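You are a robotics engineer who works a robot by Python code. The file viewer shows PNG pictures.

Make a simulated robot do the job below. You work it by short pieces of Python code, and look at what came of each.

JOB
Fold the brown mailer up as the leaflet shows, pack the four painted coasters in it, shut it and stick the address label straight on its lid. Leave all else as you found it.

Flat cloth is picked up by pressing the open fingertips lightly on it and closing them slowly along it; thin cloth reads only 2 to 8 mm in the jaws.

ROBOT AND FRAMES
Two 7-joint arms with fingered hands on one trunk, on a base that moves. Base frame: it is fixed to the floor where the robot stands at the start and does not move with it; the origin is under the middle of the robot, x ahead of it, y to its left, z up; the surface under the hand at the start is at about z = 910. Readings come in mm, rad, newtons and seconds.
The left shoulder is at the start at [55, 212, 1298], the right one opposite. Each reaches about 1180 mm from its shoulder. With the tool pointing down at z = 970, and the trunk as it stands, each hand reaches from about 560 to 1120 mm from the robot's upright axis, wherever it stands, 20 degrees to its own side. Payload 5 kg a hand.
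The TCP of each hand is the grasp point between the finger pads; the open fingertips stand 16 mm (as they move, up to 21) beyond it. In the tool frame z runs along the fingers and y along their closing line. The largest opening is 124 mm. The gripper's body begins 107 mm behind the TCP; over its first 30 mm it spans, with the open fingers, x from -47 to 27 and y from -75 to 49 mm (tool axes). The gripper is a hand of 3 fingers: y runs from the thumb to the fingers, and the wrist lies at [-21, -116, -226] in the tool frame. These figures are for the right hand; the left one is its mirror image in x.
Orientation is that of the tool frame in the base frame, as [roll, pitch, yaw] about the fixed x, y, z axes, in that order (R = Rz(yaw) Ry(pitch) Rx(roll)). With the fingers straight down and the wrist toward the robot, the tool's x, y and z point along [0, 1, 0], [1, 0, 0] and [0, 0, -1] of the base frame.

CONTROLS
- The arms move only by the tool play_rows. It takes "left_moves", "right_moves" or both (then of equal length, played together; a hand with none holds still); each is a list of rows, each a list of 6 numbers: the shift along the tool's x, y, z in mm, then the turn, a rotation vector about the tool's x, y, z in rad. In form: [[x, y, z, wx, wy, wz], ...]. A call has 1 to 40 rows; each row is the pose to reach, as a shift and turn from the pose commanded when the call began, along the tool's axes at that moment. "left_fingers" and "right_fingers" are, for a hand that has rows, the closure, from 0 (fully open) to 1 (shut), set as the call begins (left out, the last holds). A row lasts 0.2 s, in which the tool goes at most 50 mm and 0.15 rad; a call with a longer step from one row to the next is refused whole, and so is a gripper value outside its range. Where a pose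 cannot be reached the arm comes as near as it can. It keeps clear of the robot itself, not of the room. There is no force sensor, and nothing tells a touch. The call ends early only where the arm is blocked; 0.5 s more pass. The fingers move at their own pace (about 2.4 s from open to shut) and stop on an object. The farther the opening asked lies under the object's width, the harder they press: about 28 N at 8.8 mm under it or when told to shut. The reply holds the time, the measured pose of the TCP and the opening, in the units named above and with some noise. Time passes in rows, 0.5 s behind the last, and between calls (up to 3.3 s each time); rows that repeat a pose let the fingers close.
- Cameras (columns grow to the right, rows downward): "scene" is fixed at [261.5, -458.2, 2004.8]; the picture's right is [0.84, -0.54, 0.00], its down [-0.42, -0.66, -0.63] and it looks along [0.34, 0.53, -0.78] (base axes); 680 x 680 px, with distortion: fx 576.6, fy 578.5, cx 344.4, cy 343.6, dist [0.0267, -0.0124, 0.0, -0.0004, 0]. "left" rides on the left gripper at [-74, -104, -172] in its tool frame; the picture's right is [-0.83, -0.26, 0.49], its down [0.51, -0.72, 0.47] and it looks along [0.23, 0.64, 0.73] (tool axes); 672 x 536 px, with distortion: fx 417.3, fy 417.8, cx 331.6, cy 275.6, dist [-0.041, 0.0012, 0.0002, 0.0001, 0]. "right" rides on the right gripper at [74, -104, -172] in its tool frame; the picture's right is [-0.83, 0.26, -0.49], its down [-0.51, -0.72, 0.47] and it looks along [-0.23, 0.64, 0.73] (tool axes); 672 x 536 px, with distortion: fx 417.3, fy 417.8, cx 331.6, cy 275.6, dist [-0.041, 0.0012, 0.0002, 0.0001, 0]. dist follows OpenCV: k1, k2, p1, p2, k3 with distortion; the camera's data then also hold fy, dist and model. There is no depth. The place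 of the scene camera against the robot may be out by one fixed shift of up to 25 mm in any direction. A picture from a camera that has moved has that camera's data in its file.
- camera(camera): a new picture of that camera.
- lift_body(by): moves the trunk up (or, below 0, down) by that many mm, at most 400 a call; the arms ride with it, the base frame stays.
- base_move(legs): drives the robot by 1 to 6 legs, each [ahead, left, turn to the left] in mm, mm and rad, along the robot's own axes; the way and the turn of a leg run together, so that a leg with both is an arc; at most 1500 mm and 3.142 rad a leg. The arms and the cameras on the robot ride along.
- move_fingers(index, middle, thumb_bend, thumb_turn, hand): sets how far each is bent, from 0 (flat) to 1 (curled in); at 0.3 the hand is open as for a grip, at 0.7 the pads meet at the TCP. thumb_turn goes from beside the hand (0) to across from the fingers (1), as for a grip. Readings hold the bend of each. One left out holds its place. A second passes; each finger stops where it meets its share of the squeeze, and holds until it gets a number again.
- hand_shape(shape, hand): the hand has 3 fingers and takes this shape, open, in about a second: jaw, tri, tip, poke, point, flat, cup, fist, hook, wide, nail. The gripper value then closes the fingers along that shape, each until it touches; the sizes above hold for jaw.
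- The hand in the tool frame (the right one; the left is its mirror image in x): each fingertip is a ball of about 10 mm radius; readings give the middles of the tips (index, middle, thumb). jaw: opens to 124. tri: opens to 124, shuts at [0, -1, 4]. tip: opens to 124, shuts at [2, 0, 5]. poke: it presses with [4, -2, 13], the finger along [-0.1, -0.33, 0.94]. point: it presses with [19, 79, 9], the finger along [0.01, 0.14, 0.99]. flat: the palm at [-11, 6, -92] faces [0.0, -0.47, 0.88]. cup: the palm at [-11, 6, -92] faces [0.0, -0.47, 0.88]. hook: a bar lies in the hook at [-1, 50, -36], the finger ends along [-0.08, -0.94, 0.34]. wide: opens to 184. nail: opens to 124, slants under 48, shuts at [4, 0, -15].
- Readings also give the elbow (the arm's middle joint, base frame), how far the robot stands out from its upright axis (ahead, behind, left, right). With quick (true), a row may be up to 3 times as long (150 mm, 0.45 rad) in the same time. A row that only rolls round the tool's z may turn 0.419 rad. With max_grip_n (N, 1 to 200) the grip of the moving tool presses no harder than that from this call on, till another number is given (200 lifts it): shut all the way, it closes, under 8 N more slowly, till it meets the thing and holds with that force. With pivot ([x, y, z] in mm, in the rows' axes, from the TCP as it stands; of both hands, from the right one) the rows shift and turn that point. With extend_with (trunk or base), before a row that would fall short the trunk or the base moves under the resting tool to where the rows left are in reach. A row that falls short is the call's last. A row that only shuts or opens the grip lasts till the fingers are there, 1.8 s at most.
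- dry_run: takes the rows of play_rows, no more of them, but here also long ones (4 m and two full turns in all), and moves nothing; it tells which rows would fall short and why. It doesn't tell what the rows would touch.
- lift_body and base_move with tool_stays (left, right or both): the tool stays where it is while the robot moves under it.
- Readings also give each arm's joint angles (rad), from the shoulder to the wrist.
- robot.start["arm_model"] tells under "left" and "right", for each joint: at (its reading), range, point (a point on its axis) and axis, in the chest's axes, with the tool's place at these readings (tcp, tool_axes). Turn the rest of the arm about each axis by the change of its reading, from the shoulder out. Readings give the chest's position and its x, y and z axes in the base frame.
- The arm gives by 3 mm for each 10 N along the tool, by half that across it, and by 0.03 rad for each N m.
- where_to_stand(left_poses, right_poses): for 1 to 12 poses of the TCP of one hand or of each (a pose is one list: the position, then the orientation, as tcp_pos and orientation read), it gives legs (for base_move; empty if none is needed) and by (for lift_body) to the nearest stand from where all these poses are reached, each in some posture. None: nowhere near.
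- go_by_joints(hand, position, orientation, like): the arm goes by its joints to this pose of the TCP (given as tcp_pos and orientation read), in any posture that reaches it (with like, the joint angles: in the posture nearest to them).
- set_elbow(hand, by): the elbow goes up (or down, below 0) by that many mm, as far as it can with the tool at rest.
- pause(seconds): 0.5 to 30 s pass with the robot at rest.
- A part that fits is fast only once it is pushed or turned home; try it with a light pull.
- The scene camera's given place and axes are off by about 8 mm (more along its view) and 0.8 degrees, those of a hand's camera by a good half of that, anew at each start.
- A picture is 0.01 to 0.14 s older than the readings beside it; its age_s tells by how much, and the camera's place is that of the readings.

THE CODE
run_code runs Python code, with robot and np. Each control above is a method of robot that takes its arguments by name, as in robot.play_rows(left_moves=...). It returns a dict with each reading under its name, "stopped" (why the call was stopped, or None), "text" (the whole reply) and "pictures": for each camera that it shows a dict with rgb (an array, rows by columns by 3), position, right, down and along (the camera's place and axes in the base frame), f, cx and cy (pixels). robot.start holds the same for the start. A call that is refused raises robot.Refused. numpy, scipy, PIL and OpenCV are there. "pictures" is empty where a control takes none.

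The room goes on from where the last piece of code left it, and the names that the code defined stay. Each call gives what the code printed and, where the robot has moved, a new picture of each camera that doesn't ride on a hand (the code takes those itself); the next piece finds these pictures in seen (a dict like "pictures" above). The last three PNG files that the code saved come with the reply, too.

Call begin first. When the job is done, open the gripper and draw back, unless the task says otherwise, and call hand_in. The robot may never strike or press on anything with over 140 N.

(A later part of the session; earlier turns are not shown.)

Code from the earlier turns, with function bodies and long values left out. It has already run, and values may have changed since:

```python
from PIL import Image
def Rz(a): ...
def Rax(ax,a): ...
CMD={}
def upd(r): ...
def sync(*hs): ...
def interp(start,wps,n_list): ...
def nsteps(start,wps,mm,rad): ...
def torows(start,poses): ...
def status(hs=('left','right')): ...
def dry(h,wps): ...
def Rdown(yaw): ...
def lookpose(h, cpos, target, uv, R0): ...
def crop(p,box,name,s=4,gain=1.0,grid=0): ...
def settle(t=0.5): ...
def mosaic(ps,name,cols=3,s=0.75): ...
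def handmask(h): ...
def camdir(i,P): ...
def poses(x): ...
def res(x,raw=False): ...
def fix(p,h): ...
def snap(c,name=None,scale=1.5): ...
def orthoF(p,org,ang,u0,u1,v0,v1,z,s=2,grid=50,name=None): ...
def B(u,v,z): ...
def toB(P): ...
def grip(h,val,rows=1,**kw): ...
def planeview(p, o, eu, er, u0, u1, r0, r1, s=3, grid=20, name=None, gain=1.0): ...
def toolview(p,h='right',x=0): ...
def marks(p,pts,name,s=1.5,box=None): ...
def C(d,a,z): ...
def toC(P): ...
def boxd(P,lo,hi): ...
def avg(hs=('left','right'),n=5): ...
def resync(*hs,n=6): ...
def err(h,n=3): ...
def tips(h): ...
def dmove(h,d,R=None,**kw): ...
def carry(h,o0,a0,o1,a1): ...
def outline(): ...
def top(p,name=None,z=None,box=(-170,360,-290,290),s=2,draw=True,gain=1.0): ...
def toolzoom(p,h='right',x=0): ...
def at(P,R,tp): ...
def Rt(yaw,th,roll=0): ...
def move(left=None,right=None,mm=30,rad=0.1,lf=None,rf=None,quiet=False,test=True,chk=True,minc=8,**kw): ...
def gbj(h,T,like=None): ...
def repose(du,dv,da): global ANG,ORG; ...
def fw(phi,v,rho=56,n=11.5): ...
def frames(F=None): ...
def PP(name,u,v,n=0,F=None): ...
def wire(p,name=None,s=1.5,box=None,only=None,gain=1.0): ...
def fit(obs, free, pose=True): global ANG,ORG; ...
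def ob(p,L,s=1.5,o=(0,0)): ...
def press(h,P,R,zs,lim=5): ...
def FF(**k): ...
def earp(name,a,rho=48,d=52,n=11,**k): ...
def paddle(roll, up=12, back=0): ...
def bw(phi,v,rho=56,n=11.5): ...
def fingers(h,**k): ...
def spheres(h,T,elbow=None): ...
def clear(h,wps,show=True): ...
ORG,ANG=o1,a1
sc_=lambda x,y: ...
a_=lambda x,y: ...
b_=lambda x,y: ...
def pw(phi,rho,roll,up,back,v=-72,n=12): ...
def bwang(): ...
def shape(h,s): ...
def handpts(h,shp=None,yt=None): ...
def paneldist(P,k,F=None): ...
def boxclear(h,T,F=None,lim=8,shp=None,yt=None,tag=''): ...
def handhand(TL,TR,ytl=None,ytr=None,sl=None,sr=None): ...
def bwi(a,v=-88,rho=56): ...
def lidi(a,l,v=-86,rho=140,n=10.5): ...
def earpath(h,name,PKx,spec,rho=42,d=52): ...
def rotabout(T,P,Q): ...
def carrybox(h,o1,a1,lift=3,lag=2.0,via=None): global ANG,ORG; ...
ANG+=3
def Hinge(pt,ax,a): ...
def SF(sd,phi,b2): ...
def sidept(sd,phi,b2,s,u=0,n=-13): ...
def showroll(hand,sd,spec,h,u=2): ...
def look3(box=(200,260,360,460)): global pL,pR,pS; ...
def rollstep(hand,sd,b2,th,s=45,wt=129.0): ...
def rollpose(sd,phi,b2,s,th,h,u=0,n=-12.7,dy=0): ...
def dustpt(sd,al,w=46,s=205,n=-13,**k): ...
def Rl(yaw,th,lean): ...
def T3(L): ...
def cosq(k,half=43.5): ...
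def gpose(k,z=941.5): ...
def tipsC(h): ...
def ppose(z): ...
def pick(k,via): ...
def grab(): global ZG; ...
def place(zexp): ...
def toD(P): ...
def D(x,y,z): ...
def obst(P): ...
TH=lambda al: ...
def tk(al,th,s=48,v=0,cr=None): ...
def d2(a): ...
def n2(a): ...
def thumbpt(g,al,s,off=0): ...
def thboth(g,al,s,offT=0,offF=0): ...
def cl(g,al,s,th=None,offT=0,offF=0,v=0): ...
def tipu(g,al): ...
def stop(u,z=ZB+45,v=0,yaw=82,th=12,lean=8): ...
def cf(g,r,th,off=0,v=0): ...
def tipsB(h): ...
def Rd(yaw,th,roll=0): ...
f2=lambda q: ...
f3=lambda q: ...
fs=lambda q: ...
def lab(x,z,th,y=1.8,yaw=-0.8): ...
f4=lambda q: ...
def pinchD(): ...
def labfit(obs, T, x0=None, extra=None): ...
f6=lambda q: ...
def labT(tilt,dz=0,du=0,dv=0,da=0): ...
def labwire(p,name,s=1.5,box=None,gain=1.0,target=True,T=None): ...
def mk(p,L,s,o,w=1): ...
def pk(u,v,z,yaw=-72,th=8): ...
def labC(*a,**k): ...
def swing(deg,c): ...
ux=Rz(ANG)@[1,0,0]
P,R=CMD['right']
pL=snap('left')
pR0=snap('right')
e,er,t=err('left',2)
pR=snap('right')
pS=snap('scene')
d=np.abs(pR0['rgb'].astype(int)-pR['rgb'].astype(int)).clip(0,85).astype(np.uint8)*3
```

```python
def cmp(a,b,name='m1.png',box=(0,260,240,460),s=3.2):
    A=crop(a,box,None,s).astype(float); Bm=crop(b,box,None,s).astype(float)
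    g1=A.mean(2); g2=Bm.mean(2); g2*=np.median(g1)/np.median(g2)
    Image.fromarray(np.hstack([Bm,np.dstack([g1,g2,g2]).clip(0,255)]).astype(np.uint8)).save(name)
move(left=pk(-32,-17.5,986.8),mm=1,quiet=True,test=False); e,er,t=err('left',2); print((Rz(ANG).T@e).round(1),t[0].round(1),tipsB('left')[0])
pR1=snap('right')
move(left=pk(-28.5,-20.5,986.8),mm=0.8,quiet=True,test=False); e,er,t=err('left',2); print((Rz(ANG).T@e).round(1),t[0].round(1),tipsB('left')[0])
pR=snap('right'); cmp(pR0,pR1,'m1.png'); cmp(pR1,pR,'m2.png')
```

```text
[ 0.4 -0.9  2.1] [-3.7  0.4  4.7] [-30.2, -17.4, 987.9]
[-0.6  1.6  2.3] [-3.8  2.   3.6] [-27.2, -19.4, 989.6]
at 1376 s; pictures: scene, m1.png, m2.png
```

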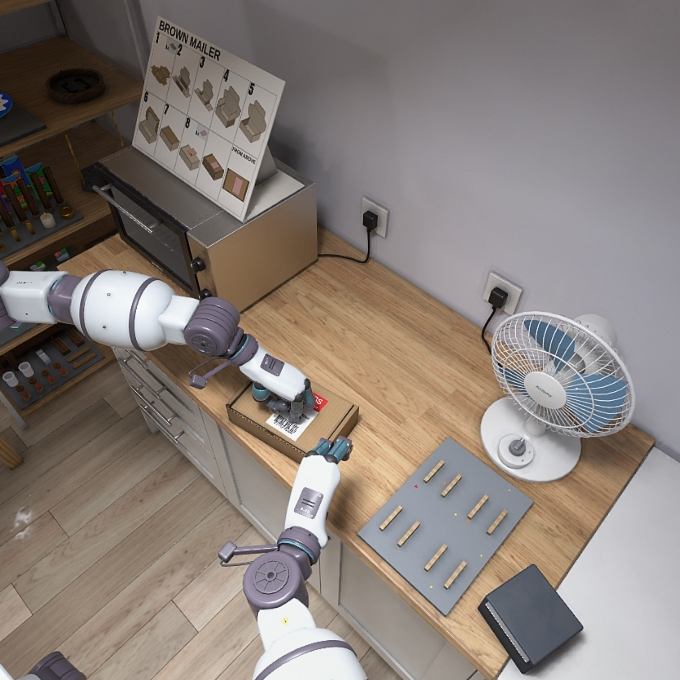

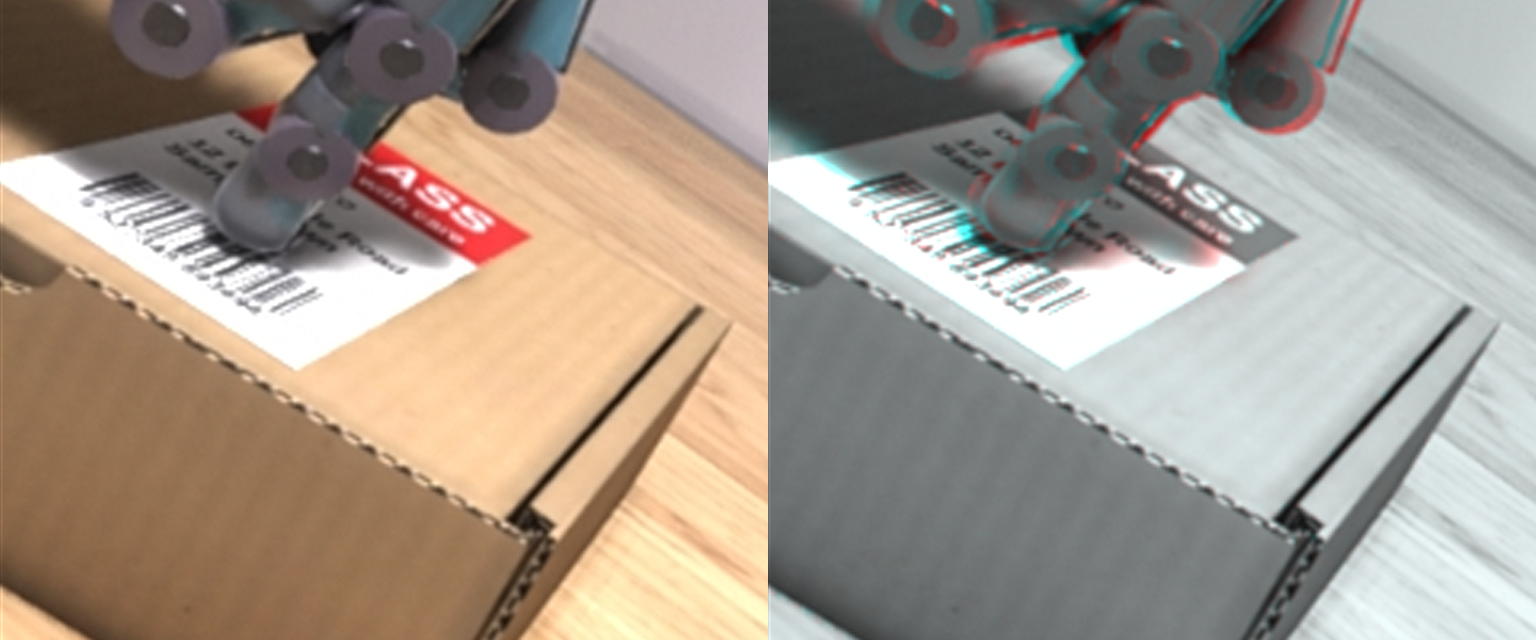

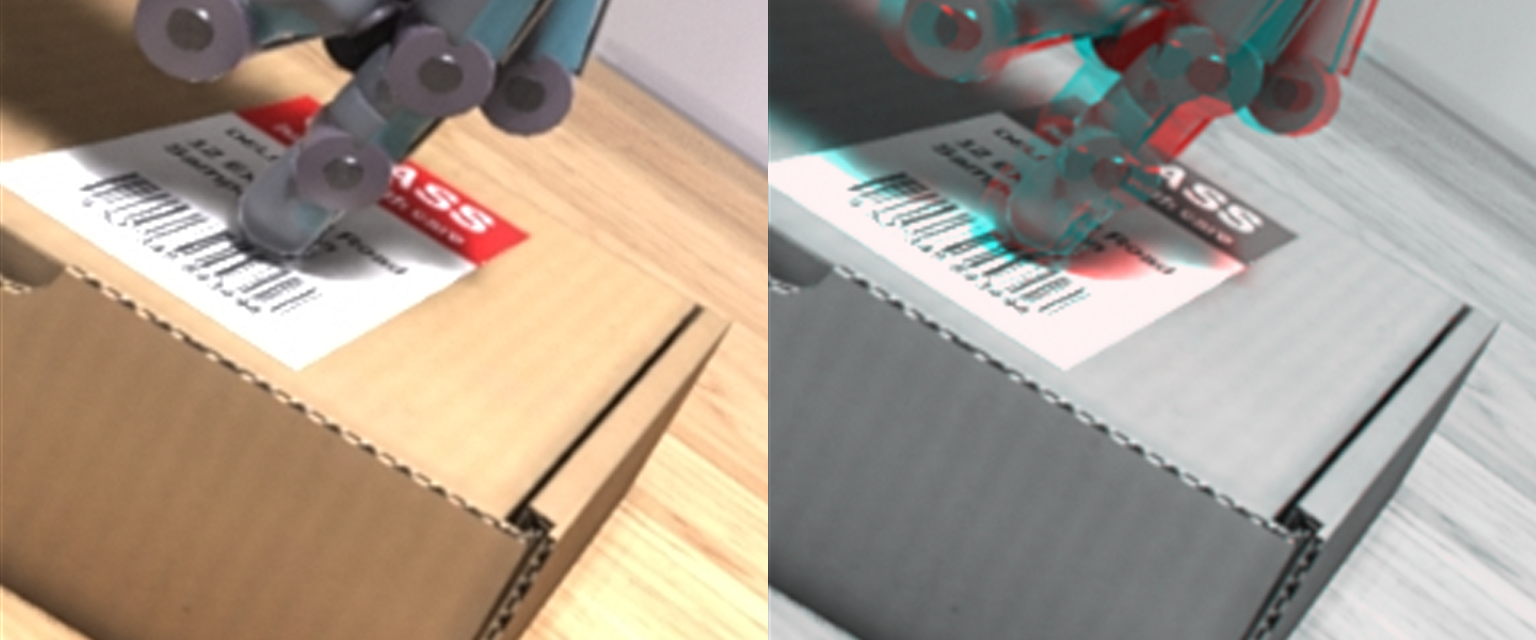

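```python
PK=np.array([-3.9,1.4,4.3])
zc=lambda u:989.3+0.027*u
move(left=pk(-27,-19.5,1000),mm=3,quiet=True,test=False)
pl_=[(-4,-17),(-4,10),(42,8),(41,-19),(40,-46),(-5,-44),(-50,-42),(-49,-15),(-48,12),(-4,-17)]
for u,v in pl_:
    move(left=[pk(u,v,1000),pk(u,v,zc(u)+2)],mm=10,quiet=True)
    move(left=pk(u,v,zc(u)-4.5),mm=2,quiet=True,test=False)
    e,er,t=err('left',2); print((u,v),(Rz(ANG).T@e).round(1),t[0].round(1),tipsB('left')[0])
    move(left=pk(u,v,1000),mm=5,quiet=True,test=False)
pR=snap('right'); cmp(pR0,pR,'m1.png')
```

```text
(-4, -17) [ 1.  -0.8  4.2] [-5.4  0.1  4.2] [-4.9, -17.0, 988.9]
(-4, 10) [0.1 0.3 3.5] [-5.1  0.6  4.4] [-5.4, 9.5, 988.3]
(42, 8) [0.7 0.9 3.8] [-4.9  1.   4.5] [41.8, 9.1, 989.5]
(41, -19) [-0.2 -0.2  4.1] [-5.3  0.9  3.5] [39.3, -19.0, 990.8]
(40, -46) [-0.5 -1.1  3.9] [-3.7  1.1  3.5] [39.6, -46.7, 990.5]
(-5, -44) [ 0.5 -1.4  3. ] [-3.7  1.1  3.5] [-4.4, -45.0, 988.4]
(-50, -42) [-0.8 -0.6  3.4] [-3.7  1.1  3.5] [-50.8, -42.1, 987.6]
(-49, -15) [0.4 1.1 4.1] [-5.3  0.7  3.4] [-50.0, -13.5, 988.4]
(-48, 12) [-1.   0.1  3. ] [-3.9  0.9  4.4] [-49.2, 12.6, 986.4]
(-4, -17) [ 0.9 -1.   2.9] [-5.1  0.1  3.9] [-4.9, -17.2, 988.0]
at 1423 s; pictures: scene, m1.png
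```

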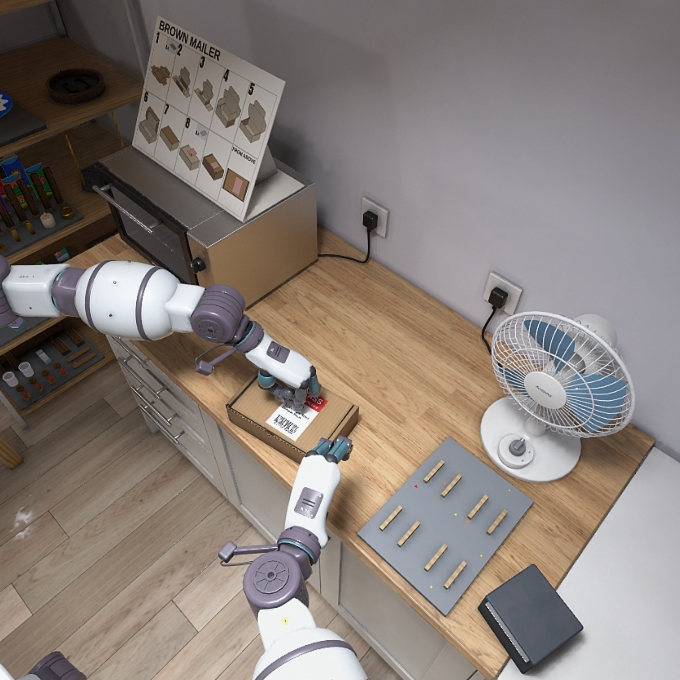

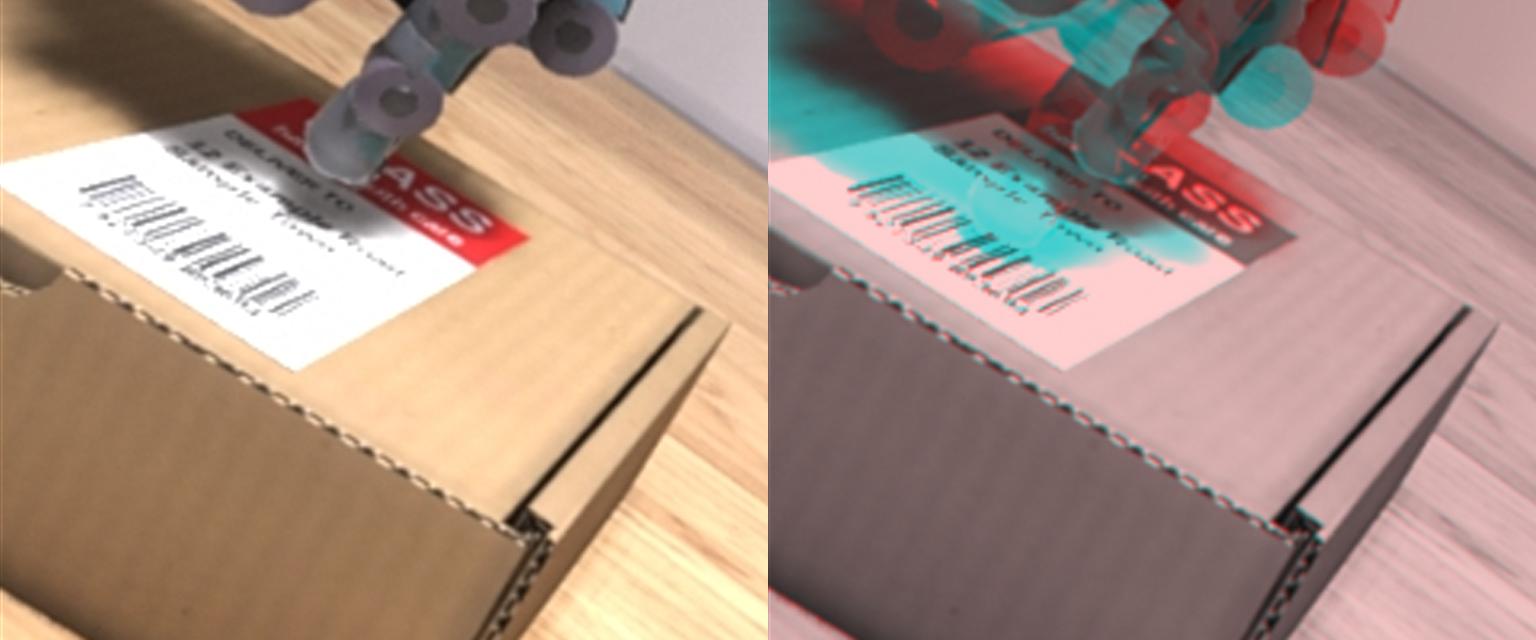

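```python
u,v=-4,-17
move(left=pk(u,v,zc(u)+2),mm=5,quiet=True); move(left=pk(u,v,zc(u)-7),mm=2,quiet=True,test=False)
settle(2.5); e,er,t=err('left',2); print((Rz(ANG).T@e).round(1),t[0].round(1),tipsB('left')[0])
move(left=pk(u,v,1000),mm=3,quiet=True,test=False)
move(left=[pk(10,30,1060),pk(30,110,1080,-70,12)],mm=15,rad=0.06)
shape('left','jaw'); grip('left',0.5,2)
move(right=[(B(-110,-230,1090),Rt(25,30))],mm=15,rad=0.06,rf=0.5)
settle(10)
pL=snap('left','l'); pR=snap('right','r'); pS=snap('scene')
orthoF(pS,ORG,ANG,-110,100,-135,135,980.5,3.6,0,'m2.png');
```

```text
[ 0.9 -0.7  6.2] [-4.3  0.2  3.8] [-4.9, -14.8, 988.9]
 left pos [ 510.9  263.8 1083.2] err [ 0.8  0.8 -0.7] rot [ 0.001 -0.     0.003] w 0.6 elb [20.8, 596.2, 1235.8] q [ 1.75  0.79 -1.34  1.72  1.67 -0.86 -0.3 ]
jaw [[-6.4, 62.5, 6.3], [15.2, 61.6, 4.5], [-1.0, -68.3, 3.1]] [0.33, 0.37, 0.35, 0.98] 110.9 None
grip 0.5 [[-8.6, 39.5, 4.2], [15.8, 40.4, 5.3], [-0.5, -43.1, 4.4]] [0.5, 0.5, 0.49, 1.0] 62.8 None
 right pos [ 523.7 -110.1 1090. ] err [-0.6 -1.4  0. ] rot [ 0.001  0.002 -0.006] w 59.8 elb [155.3, -651.0, 1291.8] q [ 2.07  1.52 -1.87  2.22  0.89 -0.32  0.64]
at 1448 s; pictures: scene, l.png, r.png, m2.png
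```

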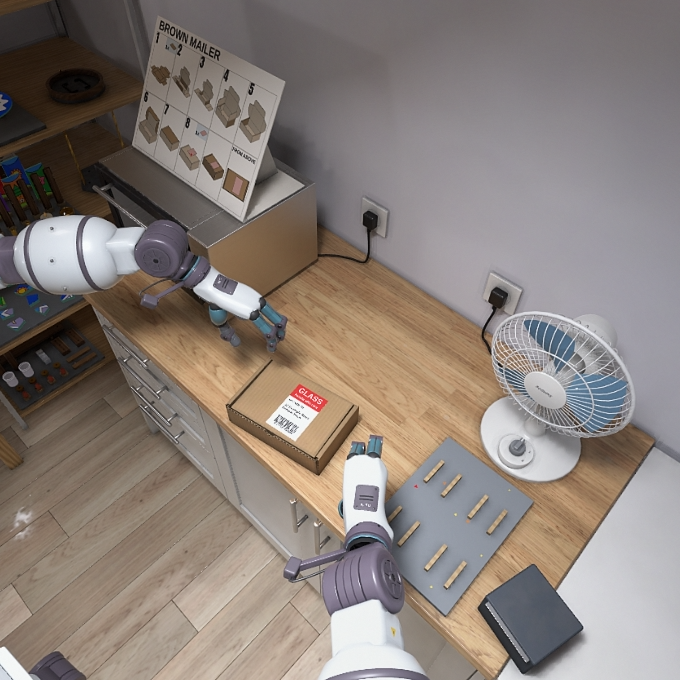

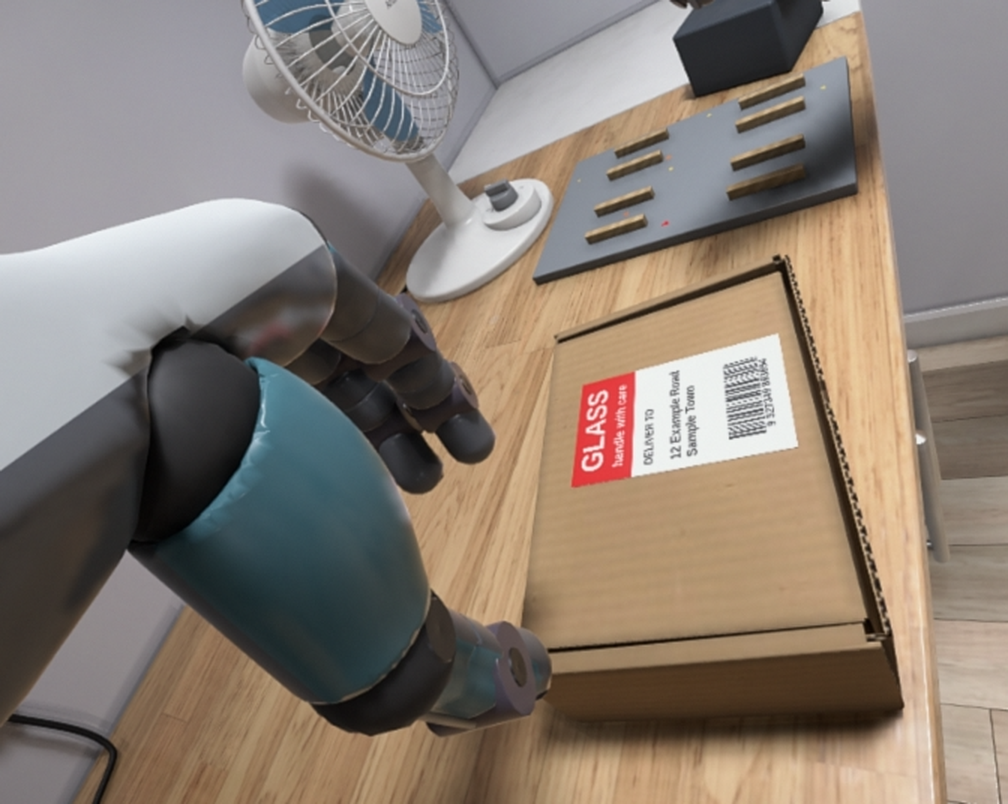

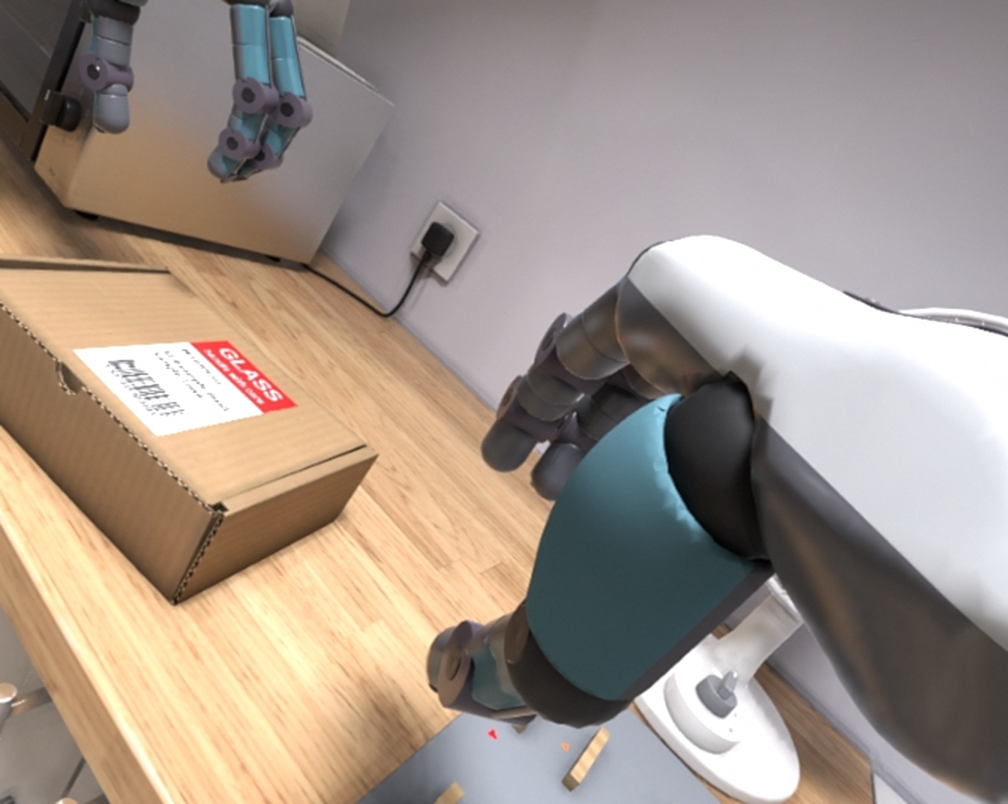

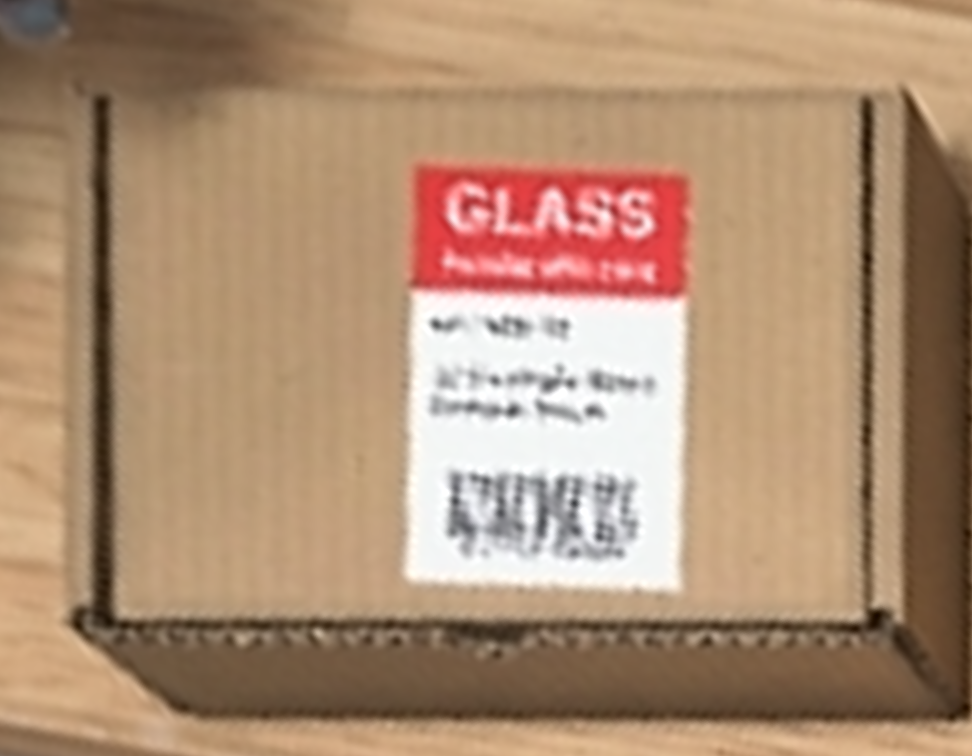

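```python
WL=[(B(-50,150,1130),Rt(-35,15)),(C(380,260,1160),Rdown(20)@Rax([1,0,0],-15))]
WR=[(B(-130,-250,1130),Rt(15,22)),(C(390,-330,1160),Rdown(15)@Rax([1,0,0],-15))]
print(clear('left',WL,show=False),clear('right',WR,show=False))
move(left=WL,mm=20,rad=0.07,lf=0.0); move(right=WR,mm=20,rad=0.07,rf=0.0)
settle(15)
pS=snap('scene')
st=robot.start['pictures']['scene']['rgb']
Image.fromarray(np.hstack([st,pS['rgb']])).save('m1.png')
g1=st.mean(2); g2=pS['rgb'].mean(2); g2=g2*np.median(g1/np.maximum(g2,1))
Image.fromarray(np.dstack([g1,g2,g2]).clip(0,255).astype(np.uint8)).resize((1190,1190),Image.BICUBIC).save('m2.png')
```

```text
{'oven': (127, 0), 'leaf': (195, 0), 'fan': (406, 14), 'counter': (241, 6), 'mat': (419, 5), 'wall': (448, 14), 'disp': (582, 13), 'other': 281} {'oven': (552, 13), 'leaf': (582, 13), 'fan': (255, 14), 'counter': (244, 6), 'mat': (213, 6), 'wall': (512, 14), 'disp': (211, 14), 'other': 294}
 left pos [ 304.4  345.6 1158.1] err [ 0.4 -0.2 -1.9] rot [ 0.002 -0.002 -0.001] w 120.1 elb [-133.2, 653.0, 1277.8] q [ 1.84  1.14 -1.3   2.48  0.8  -1.48  1.31]
 right pos [ 459.5 -222.9 1157.9] err [ 0.1  0.5 -2.1] rot [0.006 0.001 0.   ] w 119.4 elb [89.1, -672.8, 1287.1] q [ 2.22  1.68 -1.66  2.47  0.96 -1.14  1.01]
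at 1470 s; pictures: scene, m1.png, m2.png
```

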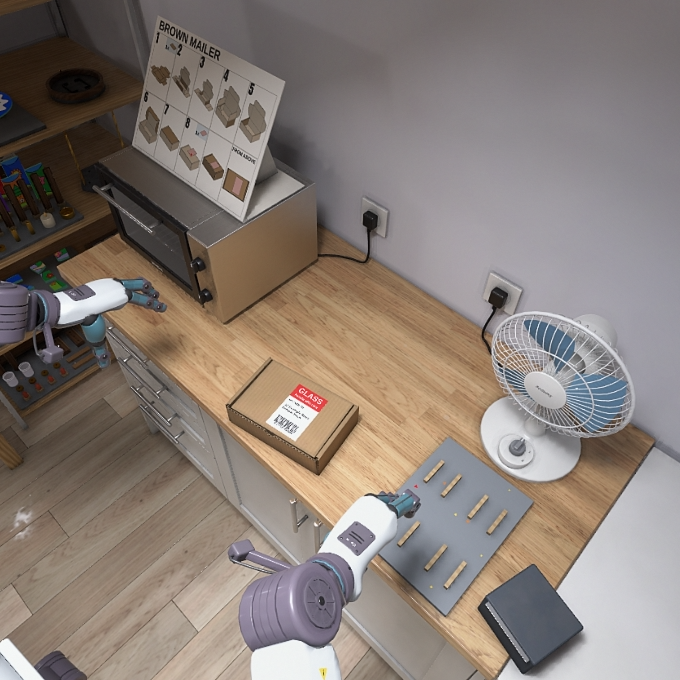

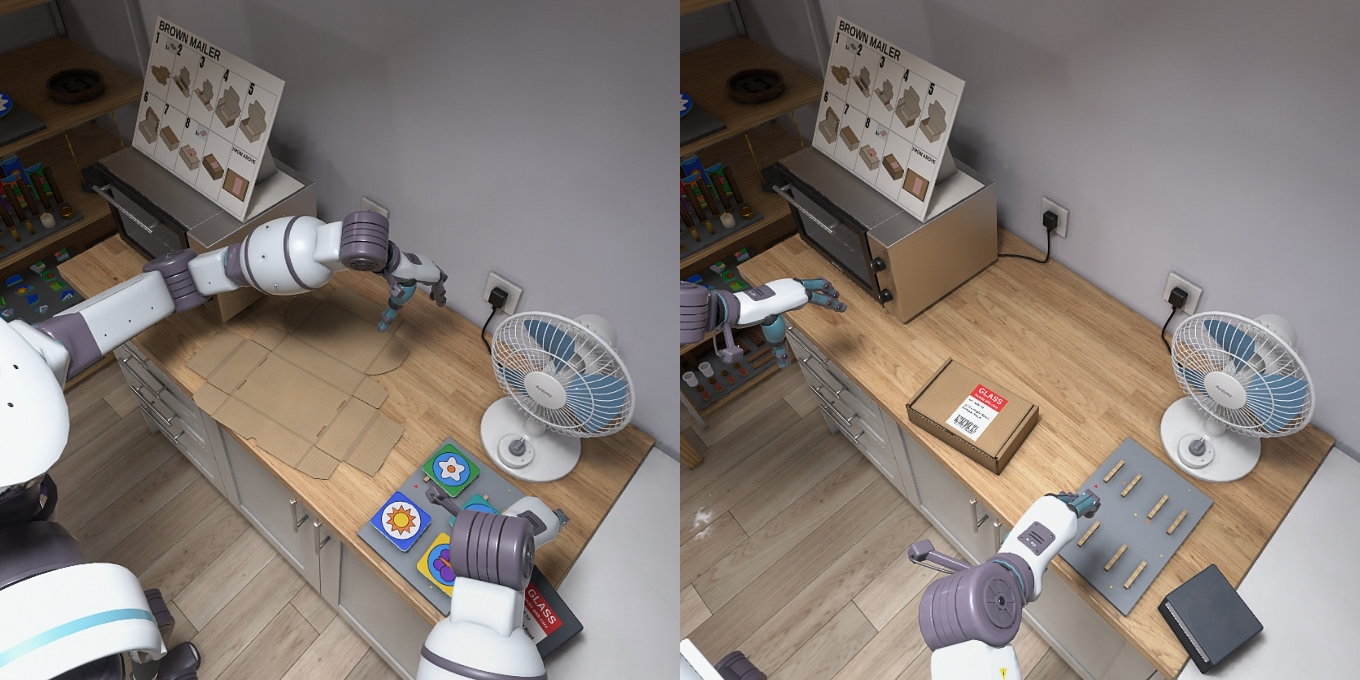

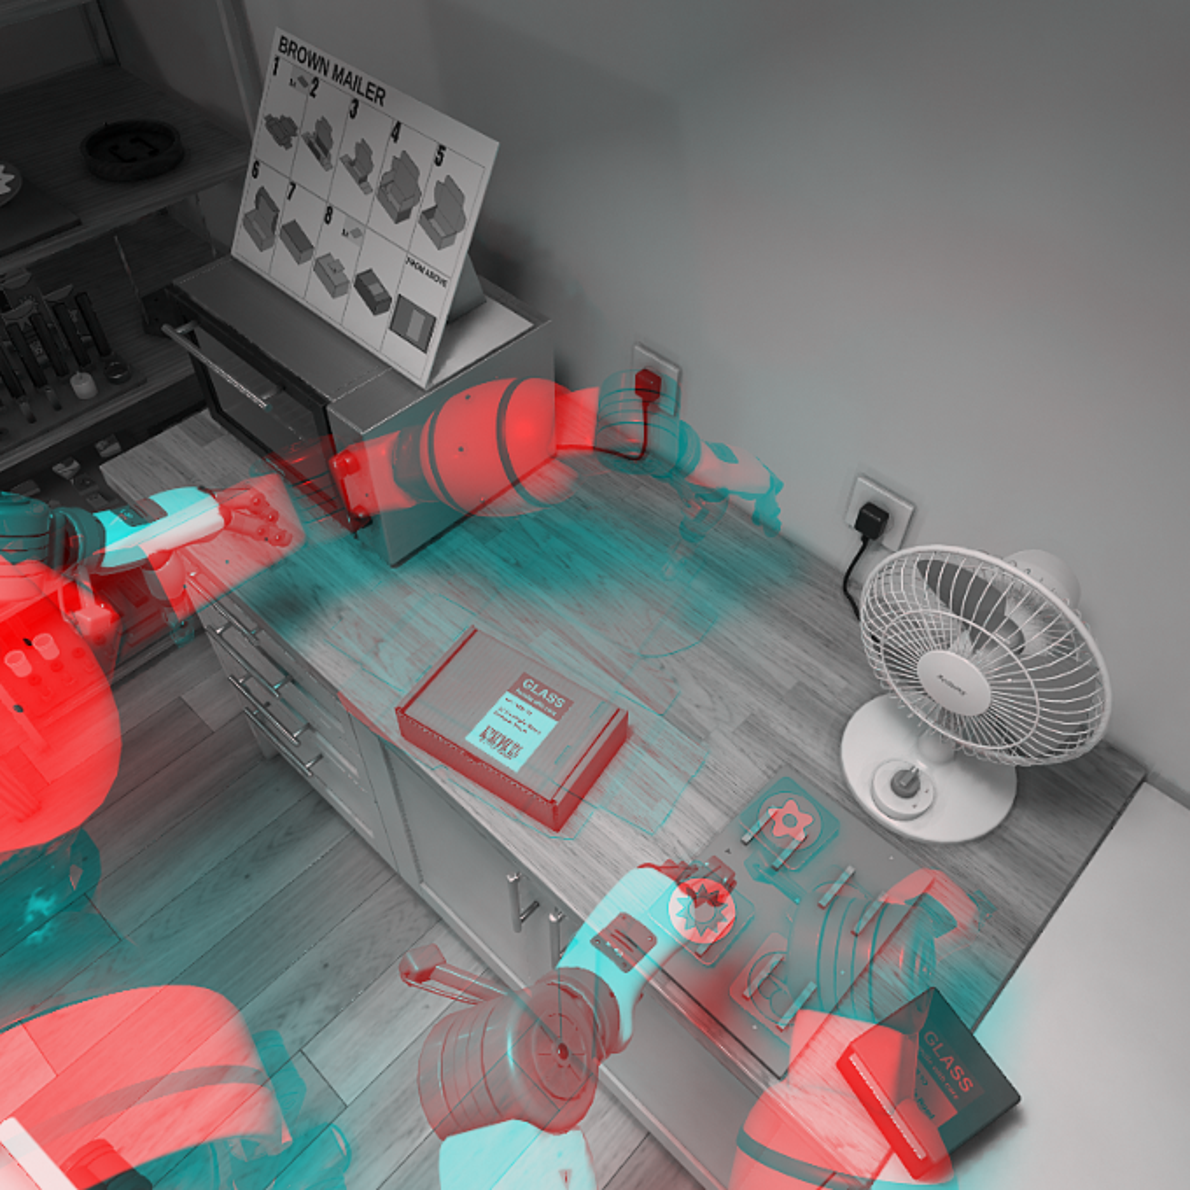

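Request:
hand_in()

```text
Handed in.
```

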